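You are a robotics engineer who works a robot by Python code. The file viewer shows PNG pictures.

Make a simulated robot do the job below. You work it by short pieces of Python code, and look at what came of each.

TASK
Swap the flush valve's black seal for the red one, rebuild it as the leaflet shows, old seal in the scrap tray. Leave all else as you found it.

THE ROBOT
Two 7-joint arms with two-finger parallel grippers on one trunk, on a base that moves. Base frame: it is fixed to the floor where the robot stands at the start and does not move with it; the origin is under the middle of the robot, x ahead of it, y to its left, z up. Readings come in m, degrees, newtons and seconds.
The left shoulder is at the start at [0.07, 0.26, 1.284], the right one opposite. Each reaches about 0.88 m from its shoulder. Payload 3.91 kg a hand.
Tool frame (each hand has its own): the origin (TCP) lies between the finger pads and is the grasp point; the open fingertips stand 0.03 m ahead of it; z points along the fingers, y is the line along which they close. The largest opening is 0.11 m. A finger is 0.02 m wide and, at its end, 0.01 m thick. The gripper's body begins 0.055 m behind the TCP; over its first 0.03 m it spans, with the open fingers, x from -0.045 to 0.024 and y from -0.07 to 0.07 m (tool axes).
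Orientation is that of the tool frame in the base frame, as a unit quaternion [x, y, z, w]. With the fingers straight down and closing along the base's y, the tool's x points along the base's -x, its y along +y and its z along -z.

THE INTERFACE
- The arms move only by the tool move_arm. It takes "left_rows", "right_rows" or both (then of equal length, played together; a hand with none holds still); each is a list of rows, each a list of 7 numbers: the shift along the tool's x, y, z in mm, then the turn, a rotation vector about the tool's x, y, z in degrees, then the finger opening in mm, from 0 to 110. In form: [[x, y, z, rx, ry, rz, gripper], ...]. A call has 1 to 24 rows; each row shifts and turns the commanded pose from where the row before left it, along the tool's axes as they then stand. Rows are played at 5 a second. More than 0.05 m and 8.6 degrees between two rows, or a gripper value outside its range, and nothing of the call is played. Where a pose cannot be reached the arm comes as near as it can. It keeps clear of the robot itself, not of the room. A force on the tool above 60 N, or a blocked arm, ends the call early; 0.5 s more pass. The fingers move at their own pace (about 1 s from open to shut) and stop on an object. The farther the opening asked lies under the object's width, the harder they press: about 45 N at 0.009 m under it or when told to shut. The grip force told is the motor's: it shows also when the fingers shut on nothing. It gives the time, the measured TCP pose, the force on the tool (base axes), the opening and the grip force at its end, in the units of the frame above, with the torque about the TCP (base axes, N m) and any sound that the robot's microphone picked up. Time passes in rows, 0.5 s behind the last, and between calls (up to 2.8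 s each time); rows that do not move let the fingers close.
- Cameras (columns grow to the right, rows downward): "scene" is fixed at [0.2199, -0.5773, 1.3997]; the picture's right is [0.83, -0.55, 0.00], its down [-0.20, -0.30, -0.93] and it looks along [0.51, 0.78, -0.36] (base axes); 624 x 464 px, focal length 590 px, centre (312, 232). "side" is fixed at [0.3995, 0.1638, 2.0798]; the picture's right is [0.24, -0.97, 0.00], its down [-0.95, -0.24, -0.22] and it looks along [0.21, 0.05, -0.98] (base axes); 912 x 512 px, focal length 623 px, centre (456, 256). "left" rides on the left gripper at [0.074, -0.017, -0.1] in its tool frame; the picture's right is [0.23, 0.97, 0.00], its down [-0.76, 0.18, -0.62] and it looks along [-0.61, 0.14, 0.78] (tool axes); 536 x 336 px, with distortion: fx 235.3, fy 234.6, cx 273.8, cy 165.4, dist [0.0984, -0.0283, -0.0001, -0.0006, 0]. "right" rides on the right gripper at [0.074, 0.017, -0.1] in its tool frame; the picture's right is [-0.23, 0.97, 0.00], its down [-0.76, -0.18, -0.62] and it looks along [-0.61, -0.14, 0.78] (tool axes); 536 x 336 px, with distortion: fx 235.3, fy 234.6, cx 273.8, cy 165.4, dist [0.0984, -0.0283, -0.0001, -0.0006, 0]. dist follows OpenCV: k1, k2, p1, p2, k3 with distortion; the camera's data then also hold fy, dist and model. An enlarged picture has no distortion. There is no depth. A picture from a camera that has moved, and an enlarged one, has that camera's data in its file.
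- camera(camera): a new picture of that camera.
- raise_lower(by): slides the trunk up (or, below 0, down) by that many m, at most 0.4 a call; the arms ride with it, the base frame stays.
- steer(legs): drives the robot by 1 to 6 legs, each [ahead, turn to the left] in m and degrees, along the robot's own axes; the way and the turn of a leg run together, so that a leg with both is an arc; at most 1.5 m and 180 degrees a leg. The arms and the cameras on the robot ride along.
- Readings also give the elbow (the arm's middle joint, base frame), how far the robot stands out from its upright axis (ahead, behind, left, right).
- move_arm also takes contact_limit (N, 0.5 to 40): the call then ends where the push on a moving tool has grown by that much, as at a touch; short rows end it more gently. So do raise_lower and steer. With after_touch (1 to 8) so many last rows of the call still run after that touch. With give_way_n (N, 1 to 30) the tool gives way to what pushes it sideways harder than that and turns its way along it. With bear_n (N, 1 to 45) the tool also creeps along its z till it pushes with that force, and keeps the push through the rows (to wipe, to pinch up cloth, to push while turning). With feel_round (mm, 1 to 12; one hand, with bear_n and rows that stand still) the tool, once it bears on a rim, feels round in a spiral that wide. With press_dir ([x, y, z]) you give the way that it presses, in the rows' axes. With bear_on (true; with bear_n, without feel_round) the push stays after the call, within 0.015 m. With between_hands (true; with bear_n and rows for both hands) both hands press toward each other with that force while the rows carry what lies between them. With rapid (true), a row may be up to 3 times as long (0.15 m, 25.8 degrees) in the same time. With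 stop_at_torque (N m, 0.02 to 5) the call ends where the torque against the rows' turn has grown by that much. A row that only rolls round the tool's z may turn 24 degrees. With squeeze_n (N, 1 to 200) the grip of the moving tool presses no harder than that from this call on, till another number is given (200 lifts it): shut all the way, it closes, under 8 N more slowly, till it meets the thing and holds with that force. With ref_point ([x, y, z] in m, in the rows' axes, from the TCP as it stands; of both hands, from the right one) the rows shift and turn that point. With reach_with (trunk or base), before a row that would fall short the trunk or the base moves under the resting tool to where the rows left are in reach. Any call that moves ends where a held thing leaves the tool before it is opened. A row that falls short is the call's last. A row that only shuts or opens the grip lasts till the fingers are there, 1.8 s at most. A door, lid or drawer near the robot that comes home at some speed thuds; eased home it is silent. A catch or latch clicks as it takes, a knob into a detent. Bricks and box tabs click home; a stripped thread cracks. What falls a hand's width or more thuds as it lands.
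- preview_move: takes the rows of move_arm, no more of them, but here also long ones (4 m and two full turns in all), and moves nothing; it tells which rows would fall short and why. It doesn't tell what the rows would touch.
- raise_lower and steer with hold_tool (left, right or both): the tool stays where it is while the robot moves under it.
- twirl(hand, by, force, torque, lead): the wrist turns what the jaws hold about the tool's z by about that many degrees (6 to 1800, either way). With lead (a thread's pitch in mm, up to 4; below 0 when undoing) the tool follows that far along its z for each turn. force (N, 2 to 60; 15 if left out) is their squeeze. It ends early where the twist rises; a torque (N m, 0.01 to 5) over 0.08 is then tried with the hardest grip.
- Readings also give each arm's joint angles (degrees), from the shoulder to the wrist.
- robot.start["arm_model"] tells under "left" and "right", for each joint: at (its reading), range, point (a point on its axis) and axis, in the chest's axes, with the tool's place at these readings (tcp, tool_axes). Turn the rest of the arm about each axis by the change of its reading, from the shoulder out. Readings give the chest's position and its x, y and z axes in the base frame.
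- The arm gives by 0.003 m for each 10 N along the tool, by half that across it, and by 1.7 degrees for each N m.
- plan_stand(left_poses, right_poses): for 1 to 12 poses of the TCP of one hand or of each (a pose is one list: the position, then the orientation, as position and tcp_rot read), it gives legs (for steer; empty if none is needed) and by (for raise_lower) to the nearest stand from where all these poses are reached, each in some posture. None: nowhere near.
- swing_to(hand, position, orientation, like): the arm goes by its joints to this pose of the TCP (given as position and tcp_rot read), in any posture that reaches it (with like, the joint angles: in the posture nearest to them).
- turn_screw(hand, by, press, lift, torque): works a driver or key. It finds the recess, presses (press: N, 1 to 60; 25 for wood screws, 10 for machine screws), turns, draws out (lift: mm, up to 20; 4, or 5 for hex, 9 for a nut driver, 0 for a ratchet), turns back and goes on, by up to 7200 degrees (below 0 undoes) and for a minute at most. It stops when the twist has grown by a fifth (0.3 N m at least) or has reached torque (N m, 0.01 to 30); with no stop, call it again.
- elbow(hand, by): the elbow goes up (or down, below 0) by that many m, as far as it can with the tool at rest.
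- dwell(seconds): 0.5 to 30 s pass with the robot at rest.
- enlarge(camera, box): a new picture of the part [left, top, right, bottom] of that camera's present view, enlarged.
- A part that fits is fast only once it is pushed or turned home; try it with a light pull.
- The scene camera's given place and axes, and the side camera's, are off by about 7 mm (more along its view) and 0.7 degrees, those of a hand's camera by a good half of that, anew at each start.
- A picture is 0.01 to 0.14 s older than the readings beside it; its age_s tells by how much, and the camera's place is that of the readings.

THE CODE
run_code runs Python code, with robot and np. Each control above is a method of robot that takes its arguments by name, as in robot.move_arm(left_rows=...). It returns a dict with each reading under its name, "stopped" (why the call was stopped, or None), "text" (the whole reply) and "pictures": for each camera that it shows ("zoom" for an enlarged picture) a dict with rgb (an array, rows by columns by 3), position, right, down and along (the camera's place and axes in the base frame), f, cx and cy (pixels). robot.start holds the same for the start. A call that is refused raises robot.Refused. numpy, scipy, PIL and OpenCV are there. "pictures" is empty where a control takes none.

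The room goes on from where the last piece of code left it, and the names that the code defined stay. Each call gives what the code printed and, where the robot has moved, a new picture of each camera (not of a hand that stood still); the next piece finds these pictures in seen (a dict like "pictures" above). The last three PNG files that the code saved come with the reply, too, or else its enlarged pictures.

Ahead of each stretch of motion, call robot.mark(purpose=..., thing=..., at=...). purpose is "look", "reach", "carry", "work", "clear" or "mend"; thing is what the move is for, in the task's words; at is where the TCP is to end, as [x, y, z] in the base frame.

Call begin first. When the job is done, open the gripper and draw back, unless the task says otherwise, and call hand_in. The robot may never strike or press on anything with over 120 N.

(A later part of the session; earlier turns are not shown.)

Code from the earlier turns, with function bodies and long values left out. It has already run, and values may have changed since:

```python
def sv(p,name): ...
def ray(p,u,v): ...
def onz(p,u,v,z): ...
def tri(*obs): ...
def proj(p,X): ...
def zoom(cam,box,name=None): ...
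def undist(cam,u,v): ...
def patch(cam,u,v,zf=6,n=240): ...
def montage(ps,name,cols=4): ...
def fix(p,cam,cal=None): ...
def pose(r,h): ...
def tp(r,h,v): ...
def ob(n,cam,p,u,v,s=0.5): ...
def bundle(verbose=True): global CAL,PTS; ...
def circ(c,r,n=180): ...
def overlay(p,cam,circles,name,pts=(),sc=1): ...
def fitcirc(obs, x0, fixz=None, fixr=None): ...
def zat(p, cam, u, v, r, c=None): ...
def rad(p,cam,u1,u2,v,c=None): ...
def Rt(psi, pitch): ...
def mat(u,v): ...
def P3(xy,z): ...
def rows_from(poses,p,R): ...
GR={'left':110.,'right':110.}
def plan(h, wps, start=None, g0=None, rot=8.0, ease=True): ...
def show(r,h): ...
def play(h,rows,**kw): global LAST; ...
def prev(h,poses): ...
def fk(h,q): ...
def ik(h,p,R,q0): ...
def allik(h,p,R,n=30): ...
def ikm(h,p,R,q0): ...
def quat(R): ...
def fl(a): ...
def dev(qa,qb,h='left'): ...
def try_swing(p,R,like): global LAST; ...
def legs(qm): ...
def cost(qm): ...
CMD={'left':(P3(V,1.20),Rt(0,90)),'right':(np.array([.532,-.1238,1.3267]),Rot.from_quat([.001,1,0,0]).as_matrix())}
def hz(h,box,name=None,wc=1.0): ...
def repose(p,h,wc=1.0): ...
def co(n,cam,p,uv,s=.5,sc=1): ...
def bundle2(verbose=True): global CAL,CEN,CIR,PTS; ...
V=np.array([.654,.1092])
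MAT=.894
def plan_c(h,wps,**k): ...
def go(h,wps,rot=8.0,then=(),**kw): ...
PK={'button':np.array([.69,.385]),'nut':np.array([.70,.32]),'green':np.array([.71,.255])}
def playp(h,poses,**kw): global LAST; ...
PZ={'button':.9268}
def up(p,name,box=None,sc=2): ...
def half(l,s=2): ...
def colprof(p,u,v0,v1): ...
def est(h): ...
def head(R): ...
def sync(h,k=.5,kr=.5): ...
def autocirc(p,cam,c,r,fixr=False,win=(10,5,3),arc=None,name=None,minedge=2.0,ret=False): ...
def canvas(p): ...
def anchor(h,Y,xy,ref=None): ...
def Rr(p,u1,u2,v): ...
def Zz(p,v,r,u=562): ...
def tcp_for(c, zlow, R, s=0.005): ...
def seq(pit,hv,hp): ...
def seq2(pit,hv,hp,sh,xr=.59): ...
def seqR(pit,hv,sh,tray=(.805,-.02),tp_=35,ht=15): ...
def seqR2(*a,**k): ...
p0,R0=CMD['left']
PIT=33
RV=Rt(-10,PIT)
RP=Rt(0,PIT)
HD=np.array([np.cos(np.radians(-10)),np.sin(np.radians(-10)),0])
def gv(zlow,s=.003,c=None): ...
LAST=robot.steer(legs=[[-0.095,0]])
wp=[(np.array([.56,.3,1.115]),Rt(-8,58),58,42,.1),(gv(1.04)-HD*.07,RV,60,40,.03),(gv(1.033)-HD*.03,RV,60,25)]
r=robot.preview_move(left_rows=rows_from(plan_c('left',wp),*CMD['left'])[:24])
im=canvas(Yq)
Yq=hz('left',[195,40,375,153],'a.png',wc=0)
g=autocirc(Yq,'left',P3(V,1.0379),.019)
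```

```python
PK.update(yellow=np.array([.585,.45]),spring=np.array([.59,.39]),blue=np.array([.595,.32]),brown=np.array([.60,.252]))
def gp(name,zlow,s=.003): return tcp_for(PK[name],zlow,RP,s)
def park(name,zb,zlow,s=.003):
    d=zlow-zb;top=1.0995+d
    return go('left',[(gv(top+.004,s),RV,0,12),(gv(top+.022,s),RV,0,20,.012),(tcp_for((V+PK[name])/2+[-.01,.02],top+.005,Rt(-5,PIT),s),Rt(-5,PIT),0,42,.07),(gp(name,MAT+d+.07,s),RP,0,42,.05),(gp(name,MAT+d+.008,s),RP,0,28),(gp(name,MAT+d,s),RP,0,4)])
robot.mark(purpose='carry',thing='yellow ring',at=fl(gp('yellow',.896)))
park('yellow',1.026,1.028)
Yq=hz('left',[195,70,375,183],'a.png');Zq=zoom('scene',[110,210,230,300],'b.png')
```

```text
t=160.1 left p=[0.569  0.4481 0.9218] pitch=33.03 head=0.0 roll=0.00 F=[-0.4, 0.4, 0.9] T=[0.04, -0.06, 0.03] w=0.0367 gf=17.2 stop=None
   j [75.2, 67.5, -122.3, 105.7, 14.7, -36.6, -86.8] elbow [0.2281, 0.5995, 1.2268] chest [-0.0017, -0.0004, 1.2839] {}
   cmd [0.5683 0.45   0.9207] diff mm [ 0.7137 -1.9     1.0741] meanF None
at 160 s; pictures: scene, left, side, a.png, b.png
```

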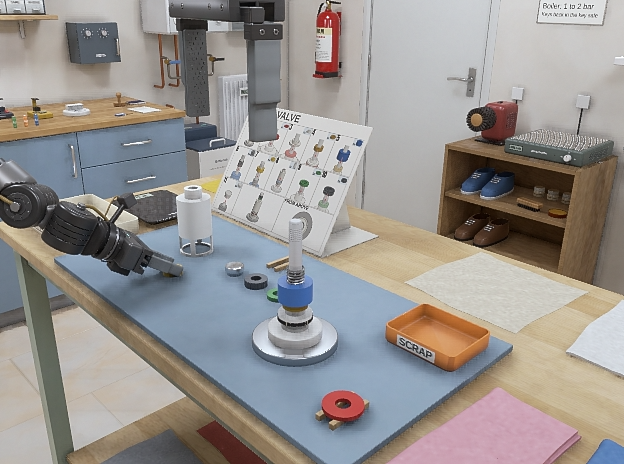

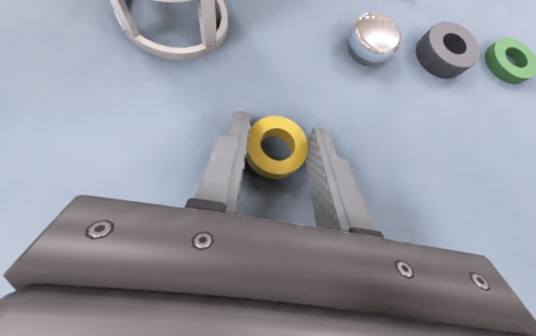

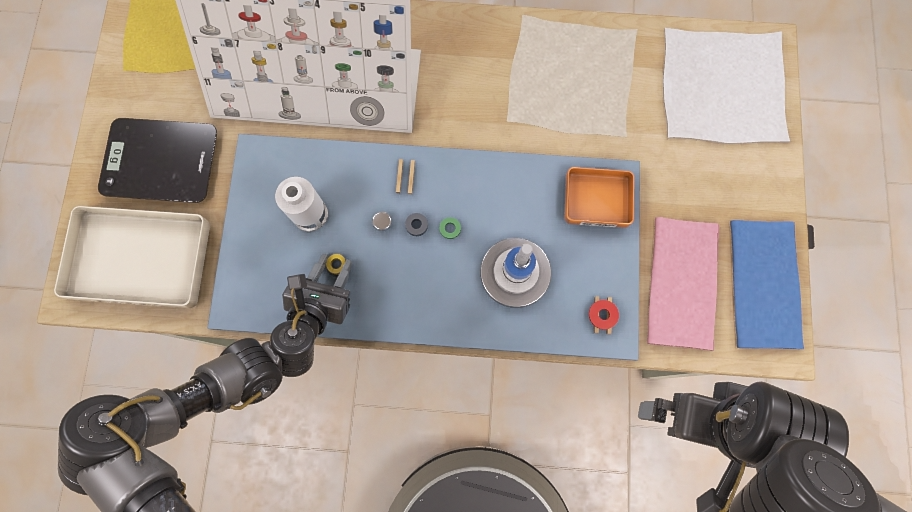

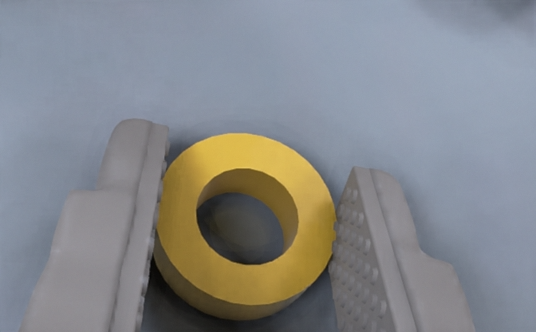

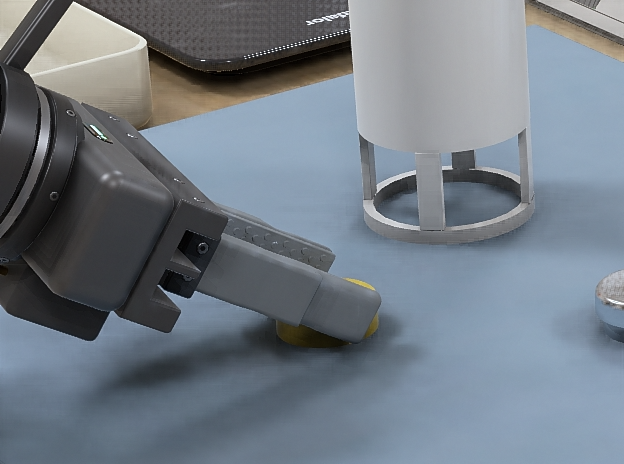

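```python
def to_valve(zlow,w,s=.003,stop=.022):
    p0,R0=CMD['left']
    return go('left',[(p0+[-.015,0,.045],R0,GR['left'],28,.03),(gv(zlow+.006,s)-HD*.07+[0,.02,0],RV,w,42,.035),(gv(zlow+.002,s)-HD*stop,RV,w,22)])
robot.mark(purpose='clear',thing='yellow ring',at=fl(gp('yellow',.94)))
go('left',[],then=[54]);Yy=hz('left',[195,70,375,183],'b.png');g=autocirc(Yy,'left',P3(PK['yellow'],MAT+.012),.019)
robot.mark(purpose='reach',thing='spring',at=fl(gv(1.008)))
to_valve(1.008,48)
sync('left',.5)
Yq=hz('left',[195,60,375,173],'a.png');im=canvas(Yq)
hh=autocirc(Yq,'left',P3(V,1.0019),.0268,name=im);im.save('a.png');print(Yq['tcp'],CMD['left'][0])
```

```text
t=160.7 left p=[0.5682 0.447  0.9218] pitch=33.03 head=0.0 roll=0.00 F=[-1.0, 0.3, -0.5] T=[-0.02, 0.01, 0.03] w=0.0535 gf=0.0 stop=None
   j [75.2, 67.4, -122.3, 105.7, 14.7, -36.6, -86.8] elbow [0.2281, 0.5995, 1.2268] chest [-0.0016, -0.0002, 1.2838] {}
   cmd [0.5683 0.45   0.9207] diff mm [-0.0863 -3.      1.0741] meanF [0.09, 0.12, 0.31]
  circle [0.586  0.4482] r 19.09 inl 120 / 120
t=163.8 left p=[0.6147 0.1149 1.0367] pitch=32.91 head=-9.9 roll=-0.03 F=[0.5, -0.8, -0.4] T=[0.0, 0.03, 0.02] w=0.0488 gf=0.0 stop=None
   j [92.1, 24.3, -110.1, 112.2, -48.8, -59.9, -27.1] elbow [0.4247, 0.3882, 1.2882] chest [-0.0006, 0.0004, 1.2856] {}
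   cmd [0.6159 0.1159 1.0347] diff mm [-1.1744 -1.0226  1.9741] meanF None
  circle [0.6539 0.1103] r 26.75 inl 78 / 120
[0.6142 0.1156 1.0366] [0.6149 0.1158 1.0358]
at 164 s; pictures: scene, left, side, b.png, a.png
```

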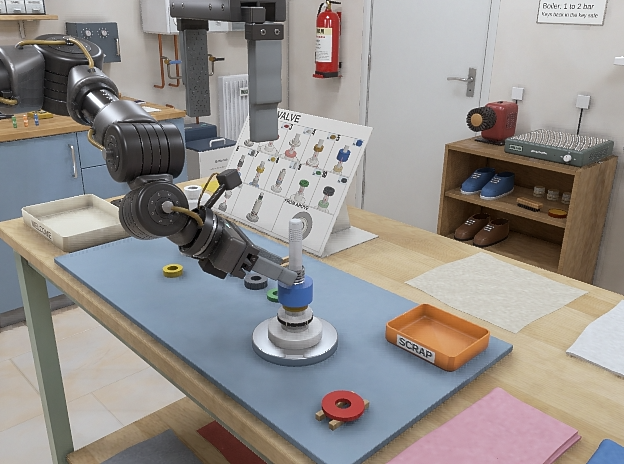

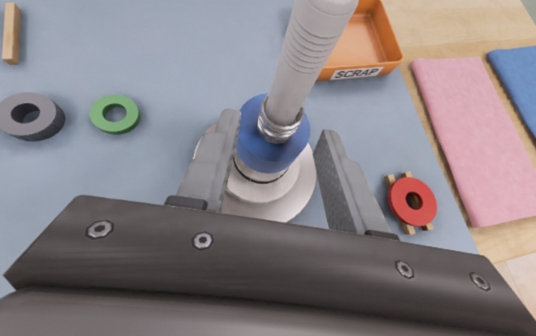

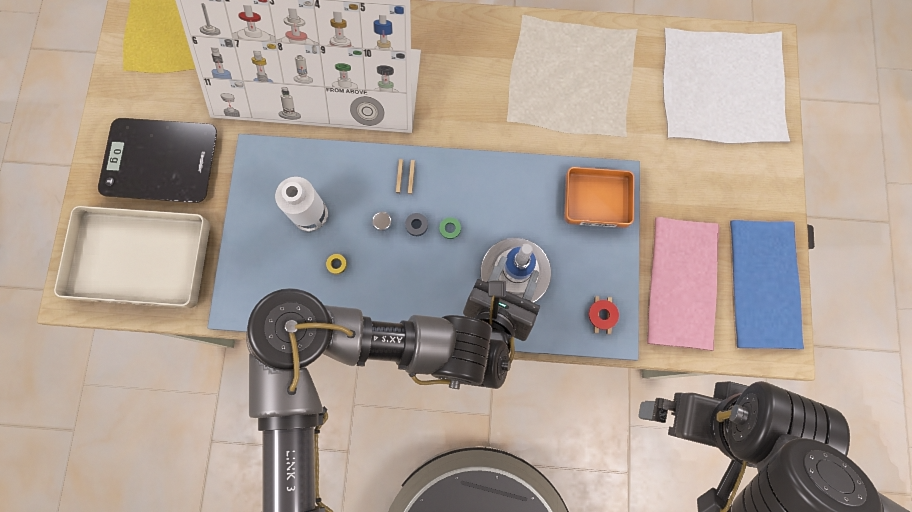

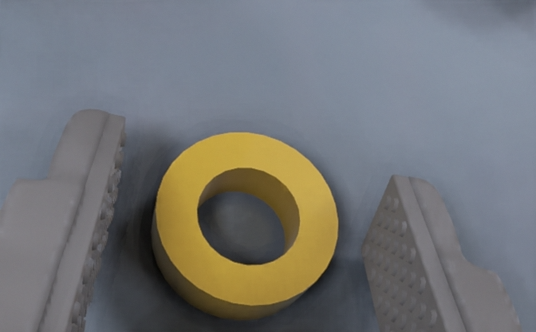

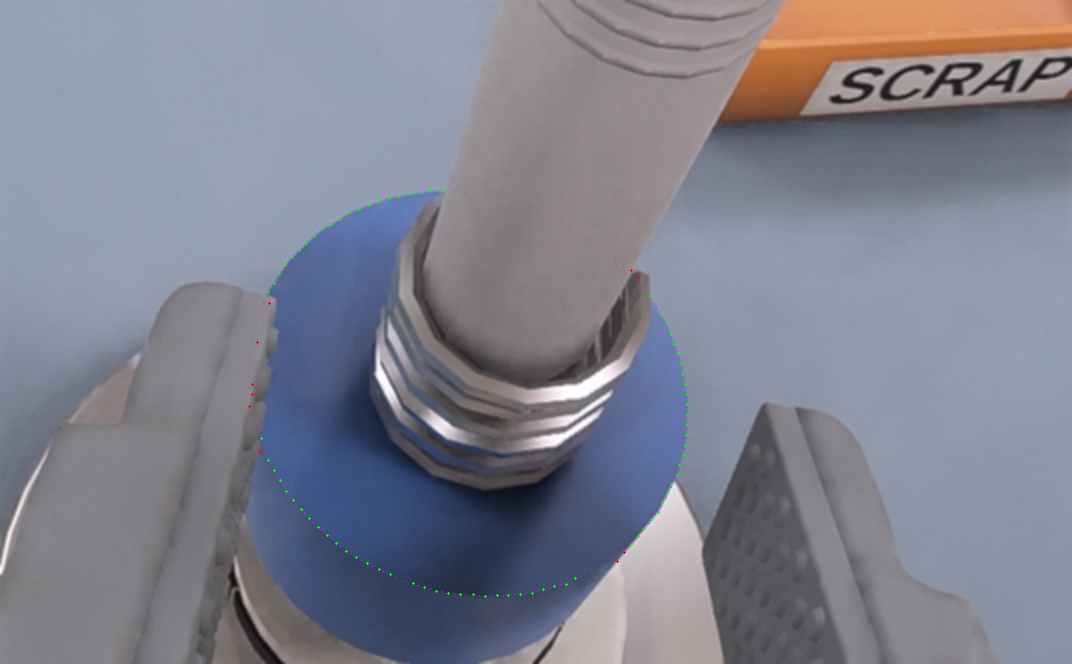

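```python
PK['yellow']=np.array([.586,.448])
anchor('left',Yq,hh)
go('left',[(gv(1.008),RV,44,15)],then=[0,0],squeeze_n=15)
YS0=hz('left',[195,70,375,183],'a.png');Zq=zoom('scene',[235,235,335,310],'b.png')
```

```text
t=166.5 left p=[0.6377 0.1121 1.0335] pitch=33.02 head=-10.3 roll=-0.09 F=[-0.2, 0.4, 0.8] T=[-0.01, 0.0, 0.0] w=0.0263 gf=12.1 stop=None
   j [91.9, 24.3, -111.2, 107.3, -41.3, -56.6, -34.9] elbow [0.4255, 0.3911, 1.2872] chest [-0.0008, 0.0004, 1.2856] {}
   cmd [0.6375 0.1121 1.0327] diff mm [ 0.1598 -0.0023  0.7741] meanF [0.31, 0.32, 1.13]
at 167 s; pictures: scene, left, side, a.png, b.png
```

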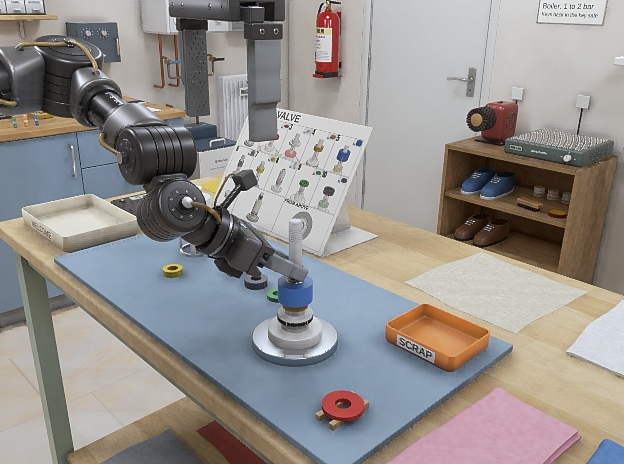

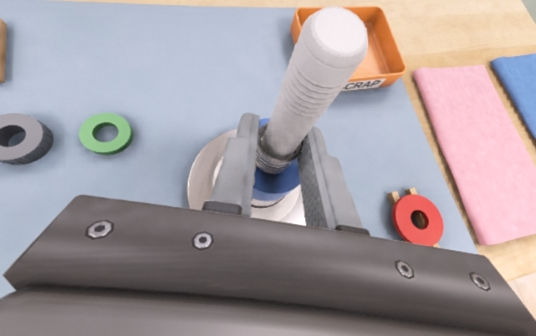

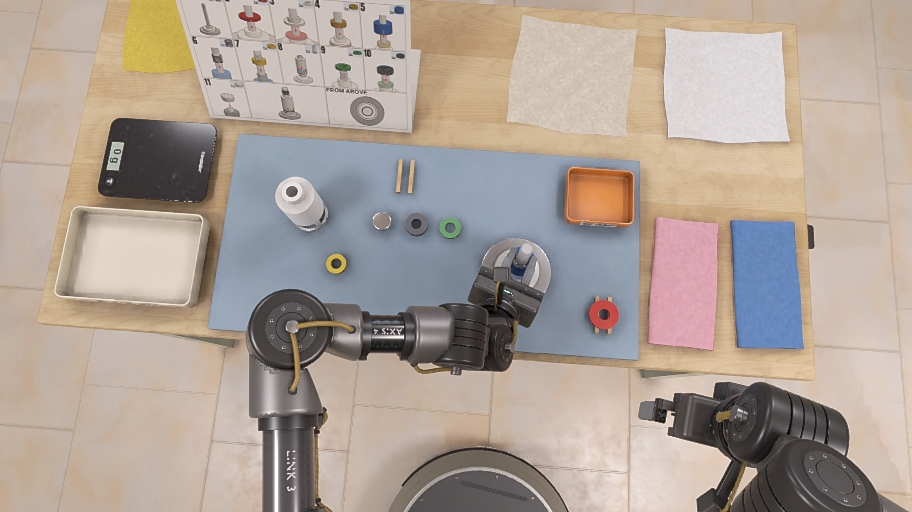

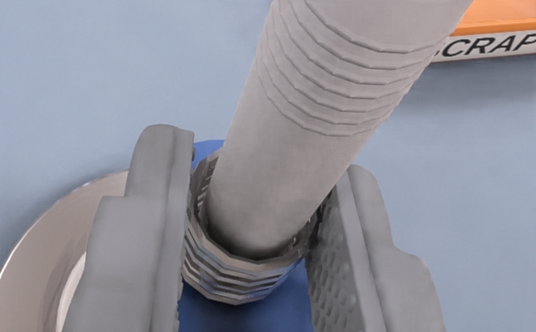

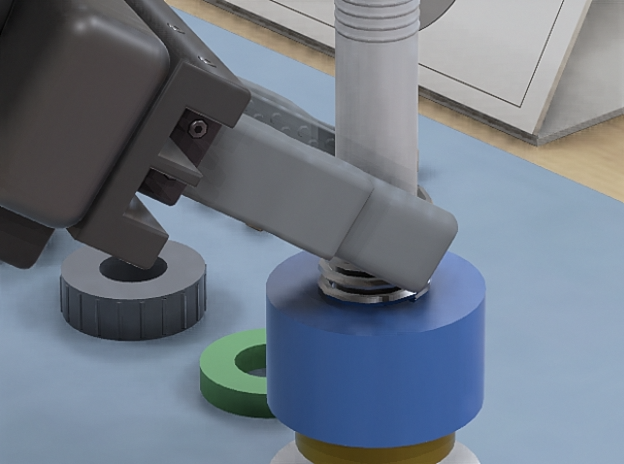

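```python
robot.mark(purpose='carry',thing='spring',at=fl(gp('spring',.90)))
PK['spring']=np.array([.59,.388])
park('spring',1.0025,1.008)
Yq=hz('left',[195,70,375,183],'a.png');Zq=zoom('scene',[140,225,240,300],'b.png')
```

```text
t=171.5 left p=[0.5746 0.3872 0.9277] pitch=32.61 head=-0.1 roll=0.10 F=[-0.2, 1.4, 6.9] T=[0.08, -0.05, -0.02] w=0.0263 gf=12.4 stop=None
   j [68.9, 62.9, -112.7, 110.0, 12.7, -45.9, -88.9] elbow [0.2479, 0.5833, 1.2001] chest [-0.0019, 0.0003, 1.2824] {}
   cmd [0.5733 0.388  0.9242] diff mm [ 1.3137 -0.8     3.4741] meanF None
at 172 s; pictures: scene, left, side, a.png, b.png
```

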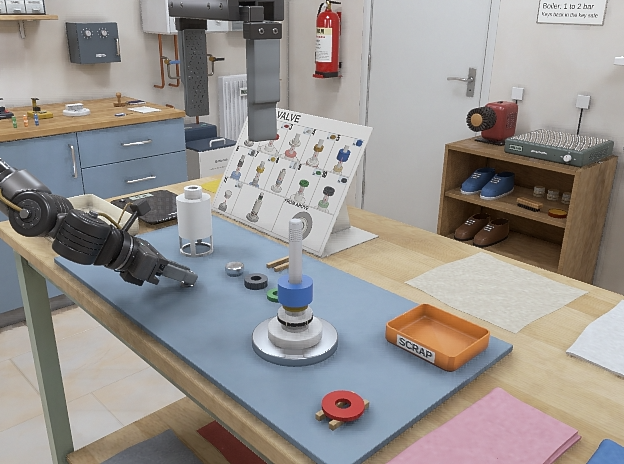

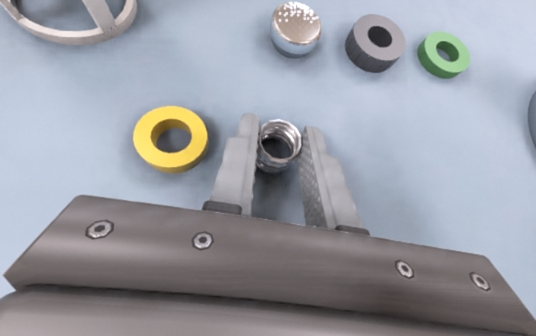

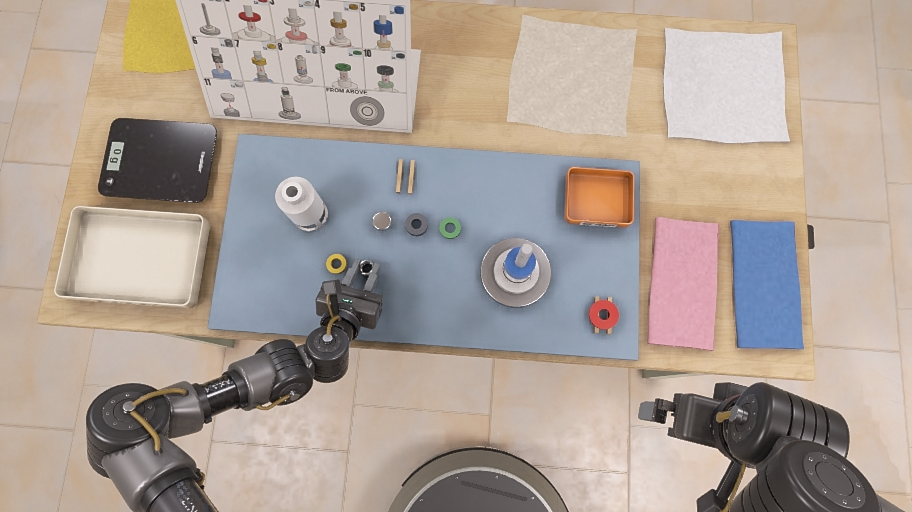

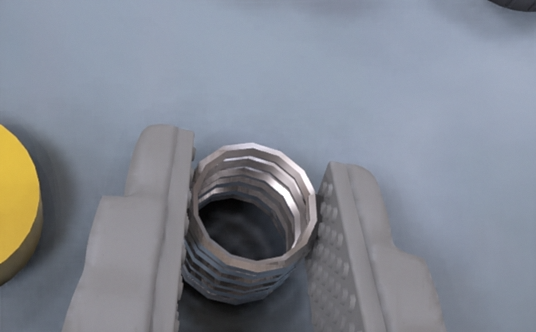

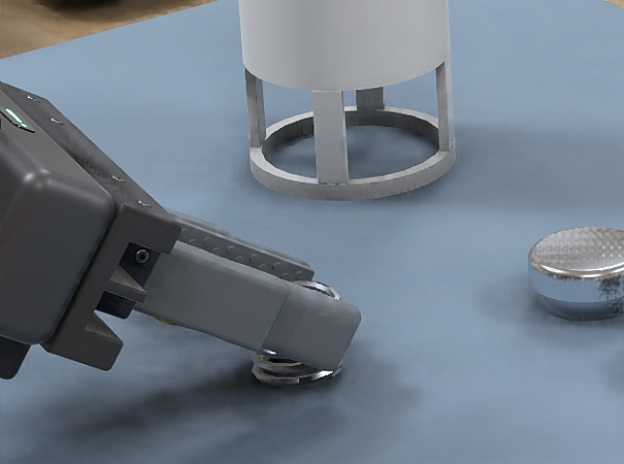

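```python
robot.mark(purpose='clear',thing='spring',at=fl(gp('spring',.945)))
p0,R0=CMD['left']
go('left',[(p0+[0,0,.002],R0,0,2)],then=[0,42]);Ys=hz('left',[195,70,375,183],'b.png');g=autocirc(Ys,'left',P3(PK['spring'],MAT+.0235),.0135,win=(8,4));print(Ys['tcp'])
robot.mark(purpose='reach',thing='blue float',at=fl(gv(.978)))
to_valve(.978,72,stop=.025)
sync('left',.5)
Yq=hz('left',[185,60,385,186],'a.png');im=canvas(Yq)
hh=autocirc(Yq,'left',P3(V,1.0019),.0268,name=im);im.save('a.png');print(Yq['tcp'],CMD['left'][0])
```

```text
t=172.6 left p=[0.5746 0.3867 0.9275] pitch=32.87 head=0.0 roll=0.00 F=[1.3, -0.7, -0.2] T=[0.01, 0.01, 0.04] w=0.0423 gf=0.0 stop=None
   j [69.1, 63.0, -112.6, 110.2, 12.0, -46.1, -88.6] elbow [0.2465, 0.5842, 1.2029] chest [-0.0027, 0.0009, 1.2828] {}
   cmd [0.5733 0.388  0.9262] diff mm [ 1.3137 -1.3     1.2741] meanF [-0.39, -0.06, 0.84]
  circle [0.5907 0.3881] r 13.0 inl 65 / 120
[0.5736 0.3875 0.9264]
t=175.2 left p=[0.6142 0.1151 1.0028] pitch=33.17 head=-10.3 roll=-0.07 F=[0.7, 0.2, 0.8] T=[-0.02, -0.03, 0.03] w=0.0714 gf=0.0 stop=None
   j [79.6, 28.8, -99.5, 110.3, -41.2, -63.9, -46.2] elbow [0.408, 0.4169, 1.215] chest [-0.0009, -0.0003, 1.2837] {}
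   cmd [0.6129 0.1164 1.0047] diff mm [ 1.28   -1.3435 -1.9259] meanF None
  circle [0.6553 0.108 ] r 26.89 inl 87 / 120
[0.6133 0.1159 1.0041] [0.6131 0.1161 1.0044]
at 175 s; pictures: scene, left, side, b.png, a.png
```

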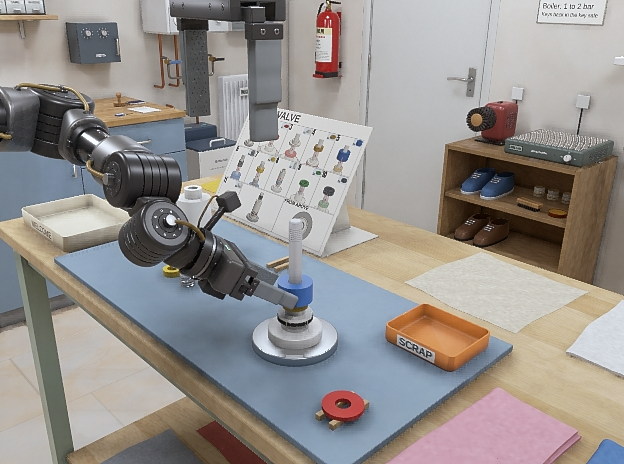

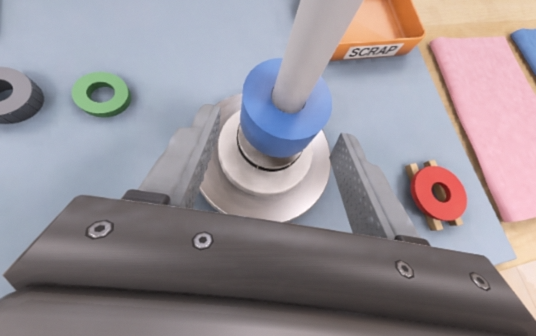

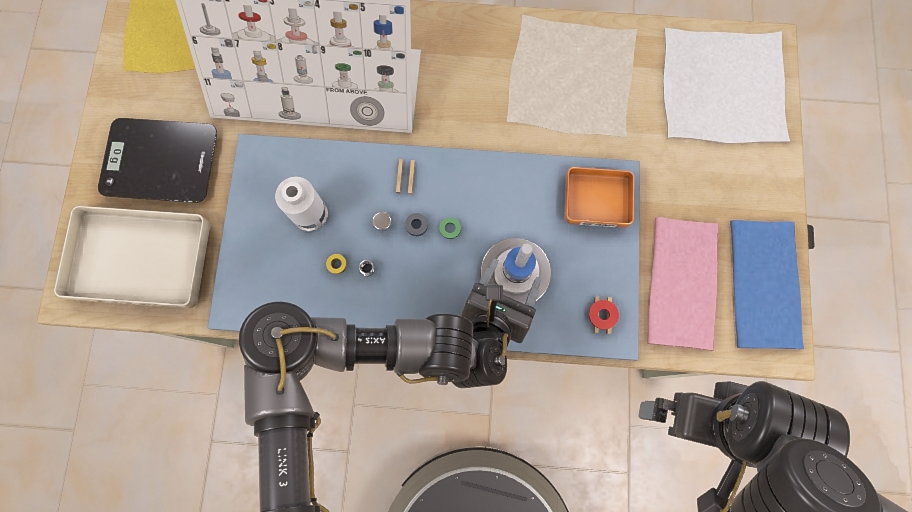

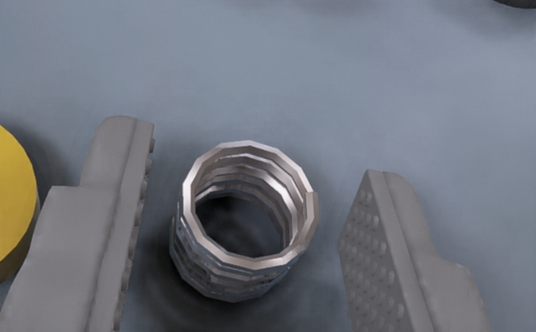

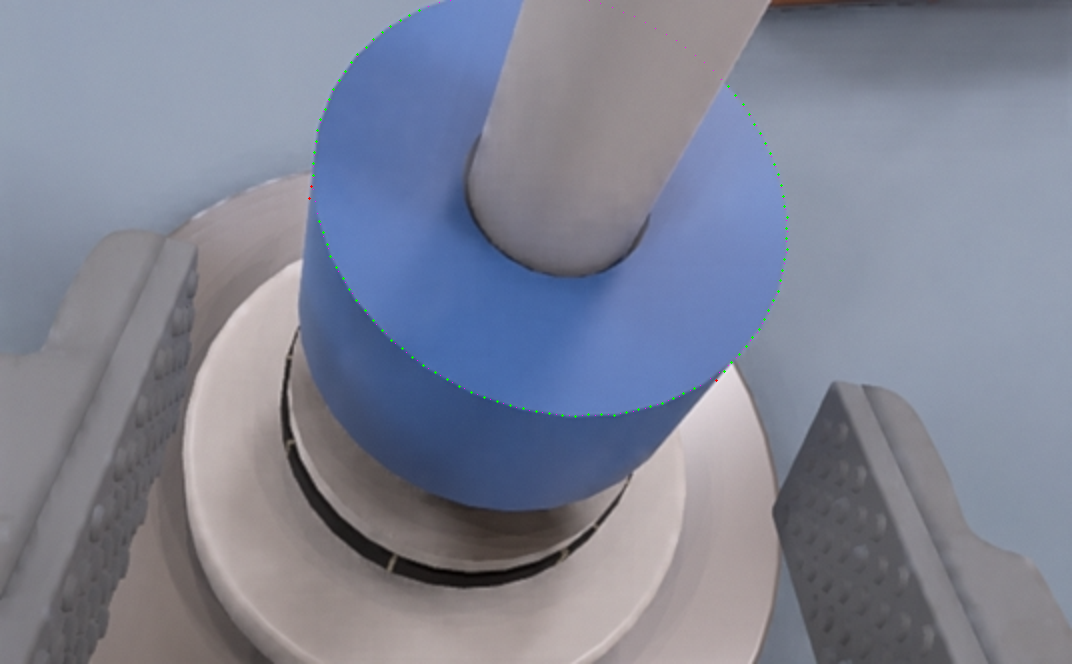

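```python
PK['spring']=np.array([.5907,.3878])
anchor('left',Yq,hh)
go('left',[(gv(.978),RV,68,15)],then=[0,0],squeeze_n=20)
YBl0=hz('left',[185,60,385,186],'a.png')
w=LAST['left_gripper_width'];F=np.array(LAST['left_mean force'])
if .05<w<.056 and np.linalg.norm(F)<6:
    MAT=.8947;PK['blue']=np.array([.595,.315])
    robot.mark(purpose='carry',thing='blue float',at=fl(gp('blue',.90)))
    park('blue',.972,.978)
    Yq=hz('left',[185,60,385,186],'b.png')
```

```text
t=177.9 left p=[0.6398 0.1093 1.003 ] pitch=32.90 head=-10.2 roll=0.06 F=[0.0, 0.1, 0.4] T=[0.04, 0.02, 0.0] w=0.0523 gf=16.9 stop=None
   j [80.3, 27.5, -101.1, 104.9, -34.8, -60.4, -51.4] elbow [0.411, 0.4083, 1.2184] chest [-0.0012, 0.0001, 1.2837] {}
   cmd [0.6375 0.1121 1.0027] diff mm [ 2.2598 -2.8023  0.2741] meanF [-0.06, 0.08, 0.53]
t=183.2 left p=[0.5782 0.3149 0.9262] pitch=32.77 head=0.2 roll=0.11 F=[-0.4, -0.2, -0.1] T=[0.01, 0.01, 0.02] w=0.0522 gf=16.3 stop=None
   j [62.9, 55.1, -104.3, 112.5, 11.2, -57.0, -91.0] elbow [0.2793, 0.5538, 1.1701] chest [-0.001, 0.0009, 1.2847] {}
   cmd [0.5783 0.315  0.9254] diff mm [-0.0863 -0.1     0.7741] meanF None
at 183 s; pictures: scene, left, side, a.png, b.png
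```

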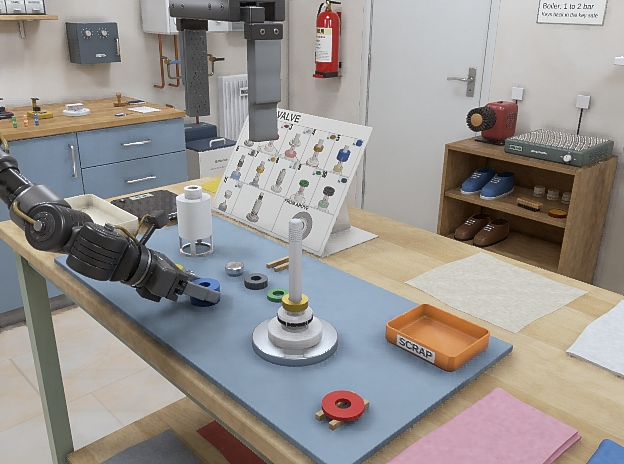

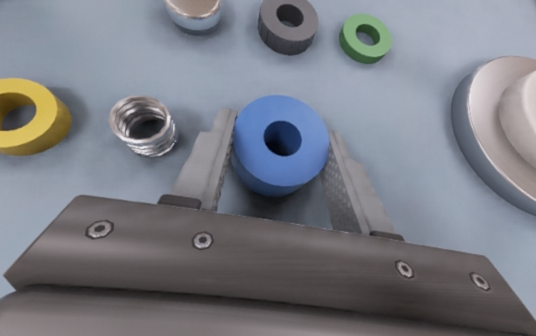

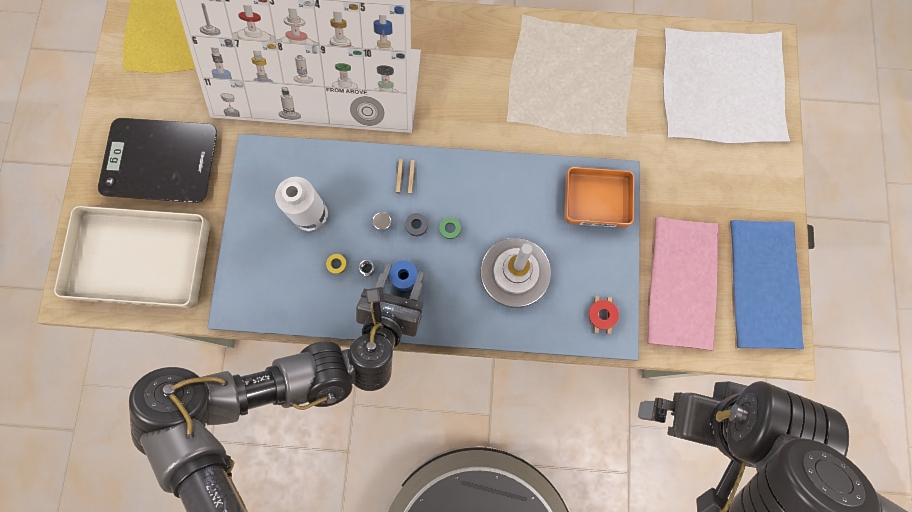

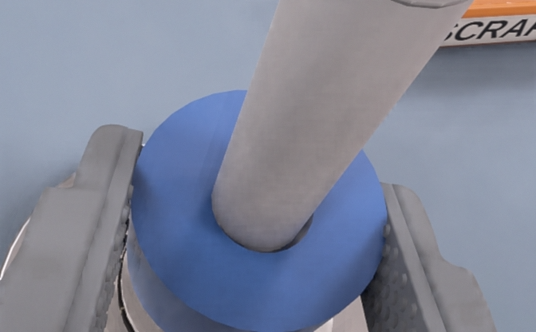

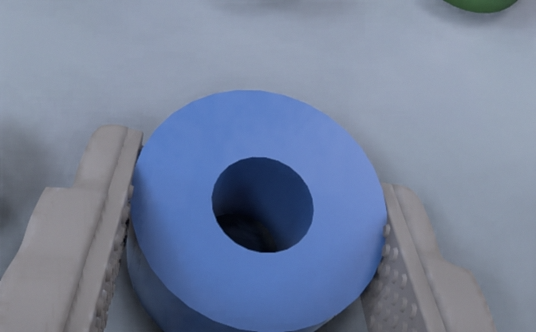

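```python
robot.mark(purpose='clear',thing='blue float',at=fl(gp('blue',.945)))
p0,R0=CMD['left']
go('left',[(p0-[0,0,.0007],R0,0,2)],then=[68]);Ys=hz('left',[185,60,385,186],'b.png');g=autocirc(Ys,'left',P3(PK['blue'],.894+.030),.0268);print(Ys['tcp']);PK['blue']=g[:2].copy()
robot.mark(purpose='reach',thing='brown ring',at=fl(gv(.962)))
p0,R0=CMD['left']
go('left',[(p0+[-.012,0,.05],R0,68,26,.015),(gv(.972)-HD*.068+[0,.02,0],RV,58,42,.035),(gv(.964)-HD*.024,RV,56,22)])
sync('left',.5)
Yq=hz('left',[185,60,385,186],'a.png');im=canvas(Yq)
hh=autocirc(Yq,'left',P3(V,.972),.0198,name=im);im.save('a.png');print(Yq['tcp'],CMD['left'][0])
```

```text
t=184.1 left p=[0.5789 0.3134 0.9256] pitch=32.93 head=0.2 roll=0.11 F=[0.4, 0.5, -1.2] T=[0.01, 0.01, -0.02] w=0.0682 gf=0.0 stop=None
   j [62.8, 54.9, -104.3, 112.3, 11.3, -57.0, -91.1] elbow [0.2786, 0.553, 1.1669] chest [-0.001, 0.001, 1.2847] {}
   cmd [0.5783 0.315  0.9247] diff mm [ 0.6137 -1.6     0.8741] meanF None
  circle [0.595  0.3147] r 27.24 inl 110 / 120
[0.5786 0.3146 0.9249]
t=186.7 left p=[0.6164 0.116  0.9909] pitch=32.65 head=-10.3 roll=-0.02 F=[-0.4, 0.7, 0.2] T=[0.0, 0.01, 0.05] w=0.0563 gf=0.1 stop=None
   j [71.1, 30.6, -92.2, 108.9, -32.3, -65.8, -61.8] elbow [0.3893, 0.4252, 1.1743] chest [-0.0022, 0.0002, 1.2836] {}
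   cmd [0.6139 0.1163 0.9887] diff mm [ 2.4952 -0.2699  2.1741] meanF None
  circle [0.6532 0.1097] r 19.87 inl 94 / 120
[0.6151 0.1159 0.9904] [0.6146 0.116  0.9897]
at 187 s; pictures: scene, left, side, b.png, a.png
```

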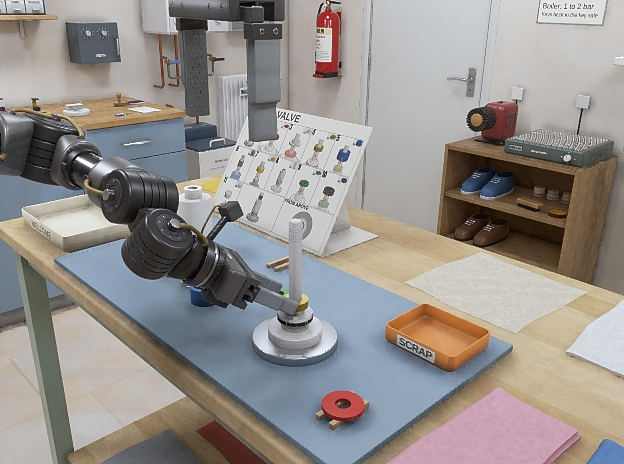

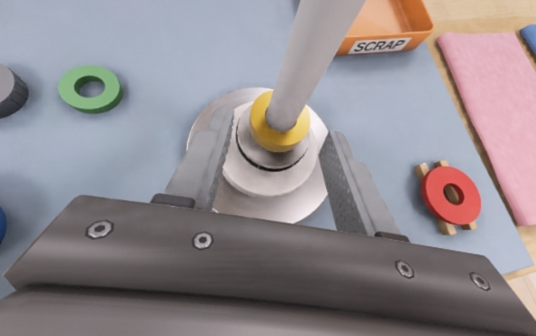

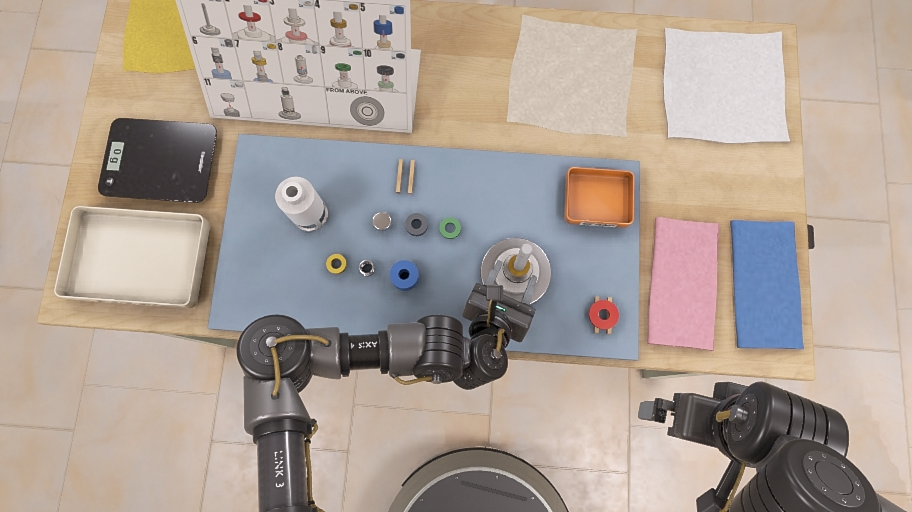

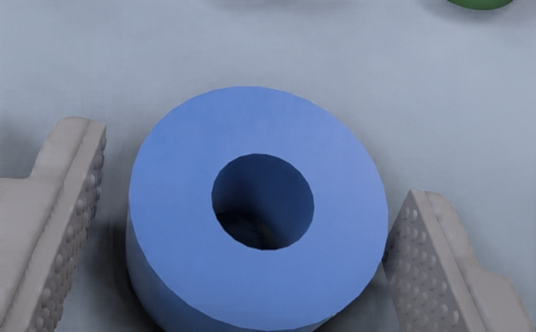

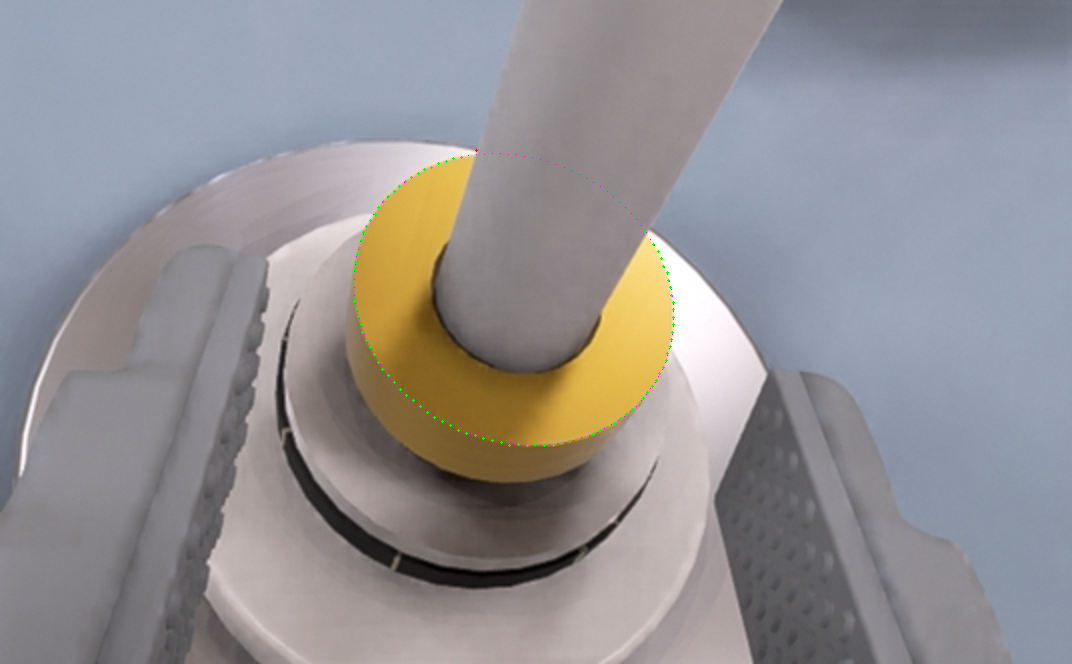

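```python
BI=np.array([0,.0004])
anchor('left',Yq,hh[:2]+BI)
go('left',[(gv(.962),RV,54,15)],then=[0,0],squeeze_n=20)
YBr0=hz('left',[185,60,385,186],'a.png')
w=LAST['left_gripper_width'];F=np.array(LAST['left_mean force'])
if .036<w<.041 and np.linalg.norm(F)<6:
    MAT=.8942;PK['brown']=np.array([.595,.24])
    robot.mark(purpose='carry',thing='brown ring',at=fl(gp('brown',.896)))
    d=.002;top=1.0995+d;name='brown'
    go('left',[(gv(top+.004),RV,0,12),(gv(top+.022),RV,0,20,.012),(gp(name,top+.01)+[.01,-.012,0],Rt(-3,PIT),0,40,.05),(gp(name,MAT+d+.07),RP,0,42,.05),(gp(name,MAT+d+.008),RP,0,28),(gp(name,MAT+d),RP,0,4)])
    Yq=hz('left',[185,60,385,186],'b.png')
```

```text
t=188.8 left p=[0.6381 0.1128 0.9875] pitch=32.75 head=-10.1 roll=-0.00 F=[-1.6, -2.1, 0.0] T=[-0.02, 0.02, -0.02] w=0.0388 gf=16.5 stop=None
   j [72.0, 29.4, -93.4, 104.1, -28.9, -62.4, -64.4] elbow [0.3956, 0.4168, 1.1774] chest [-0.0023, -0.0002, 1.2836] {}
   cmd [0.6375 0.1121 0.9867] diff mm [0.5598 0.6977 0.7741] meanF [-1.36, -1.86, 0.3]
t=194.8 left p=[0.5761 0.2402 0.9234] pitch=33.03 head=0.3 roll=0.01 F=[-0.8, 0.4, 1.5] T=[-0.03, -0.07, 0.03] w=0.0383 gf=17.1 stop=None
   j [78.5, 40.3, -126.3, 112.9, 9.3, -68.2, -71.7] elbow [0.3617, 0.4858, 1.2074] chest [-0.0015, -0.0004, 1.2839] {}
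   cmd [0.5783 0.24   0.9209] diff mm [-2.1863  0.2     2.4741] meanF None
at 195 s; pictures: scene, left, side, a.png, b.png
```

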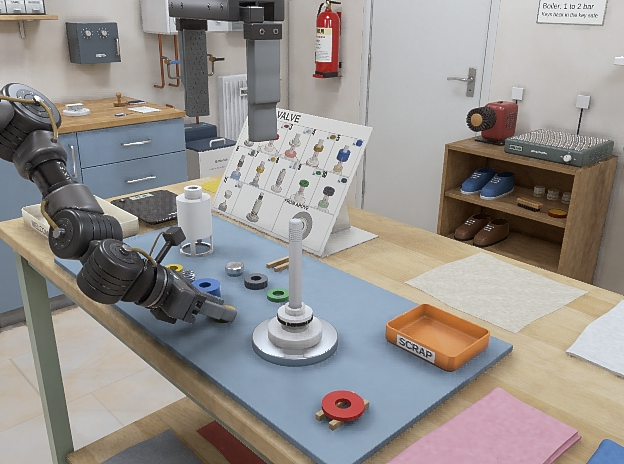

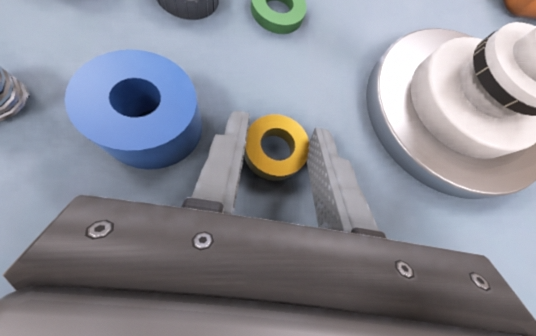

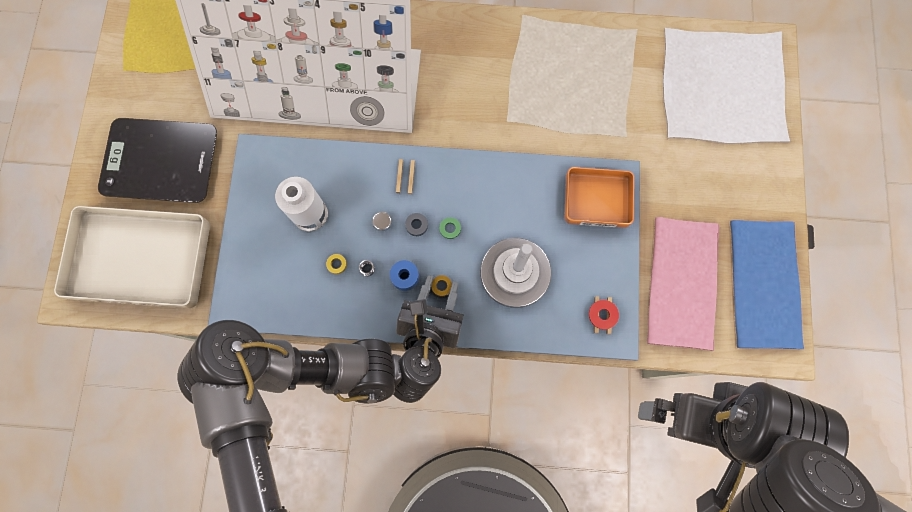

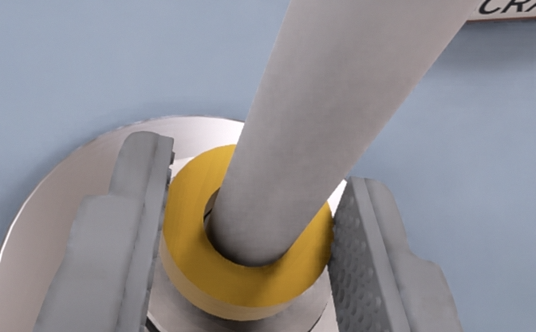

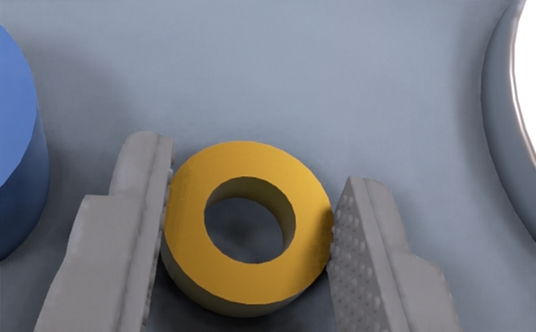

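```python
robot.mark(purpose='clear',thing='brown ring',at=fl(gp('brown',.94)))
go('left',[],then=[54]);Ys=hz('left',[185,60,385,186],'b.png');g=autocirc(Ys,'left',P3(PK['brown'],.894+.012),.0198);print(Ys['tcp']);PK['brown']=g[:2].copy()
robot.mark(purpose='reach',thing='white retaining disc',at=fl(gv(.9518)))
p0,R0=CMD['left']
go('left',[(p0+[-.008,0,.045],R0,54,26,.02),(gv(.962)-HD*.065+[0,.015,0],RV,52,42,.03),(gv(.955)-HD*.022,RV,50,22)])
sync('left',.5)
Yq=hz('left',[185,60,385,186],'a.png');im=canvas(Yq)
hh=autocirc(Yq,'left',P3(V,.960),.016,name=im);h2=autocirc(Yq,'left',P3(V,.950),.027,name=im,win=(6,3));im.save('a.png');print(Yq['tcp'],CMD['left'][0])
def tips(h,w):
    a,A=CMD[h];return [a+A@np.array([x,y,.03]) for x in(-.01,.01) for y in(w/2,w/2+.008,-w/2,-w/2-.008)]
Zq=zoom('scene',[245,280,345,355]);overlay(Zq,'scene',[(P3(V,.950),.027),(P3(V,.960),.016)],'c.png',pts=tips('left',.05),sc=1.5)
```

```text
t=195.3 left p=[0.5762 0.2389 0.9202] pitch=33.03 head=0.3 roll=0.01 F=[-0.3, -0.7, 0.0] T=[0.03, 0.01, 0.0] w=0.0544 gf=0.2 stop=None
   j [78.4, 40.0, -126.8, 112.6, 10.2, -68.1, -72.0] elbow [0.3655, 0.4853, 1.2032] chest [-0.0015, 0.0006, 1.2841] {}
   cmd [0.5783 0.24   0.9209] diff mm [-2.0863 -1.1    -0.7259] meanF [-0.26, 0.58, 1.32]
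  circle [0.5953 0.2395] r 20.27 inl 120 / 120
[0.5767 0.2398 0.9205]
t=197.5 left p=[0.6149 0.1166 0.9779] pitch=33.15 head=-9.9 roll=0.14 F=[0.6, -0.4, 1.0] T=[0.02, 0.02, -0.02] w=0.0518 gf=0.0 stop=None
   j [75.2, 29.7, -100.5, 107.8, -28.1, -64.3, -58.4] elbow [0.3989, 0.4233, 1.1889] chest [-0.0011, -0.0002, 1.2847] {}
   cmd [0.6159 0.1159 0.9797] diff mm [-0.9744  0.6774 -1.8259] meanF None
  circle [0.654  0.1088] r 15.94 inl 78 / 120
  circle [0.6529 0.1092] r 27.39 inl 49 / 120
[0.6156 0.1168 0.9779] [0.6157 0.1164 0.9786]
at 198 s; pictures: scene, left, side, b.png, a.png, c.png
```

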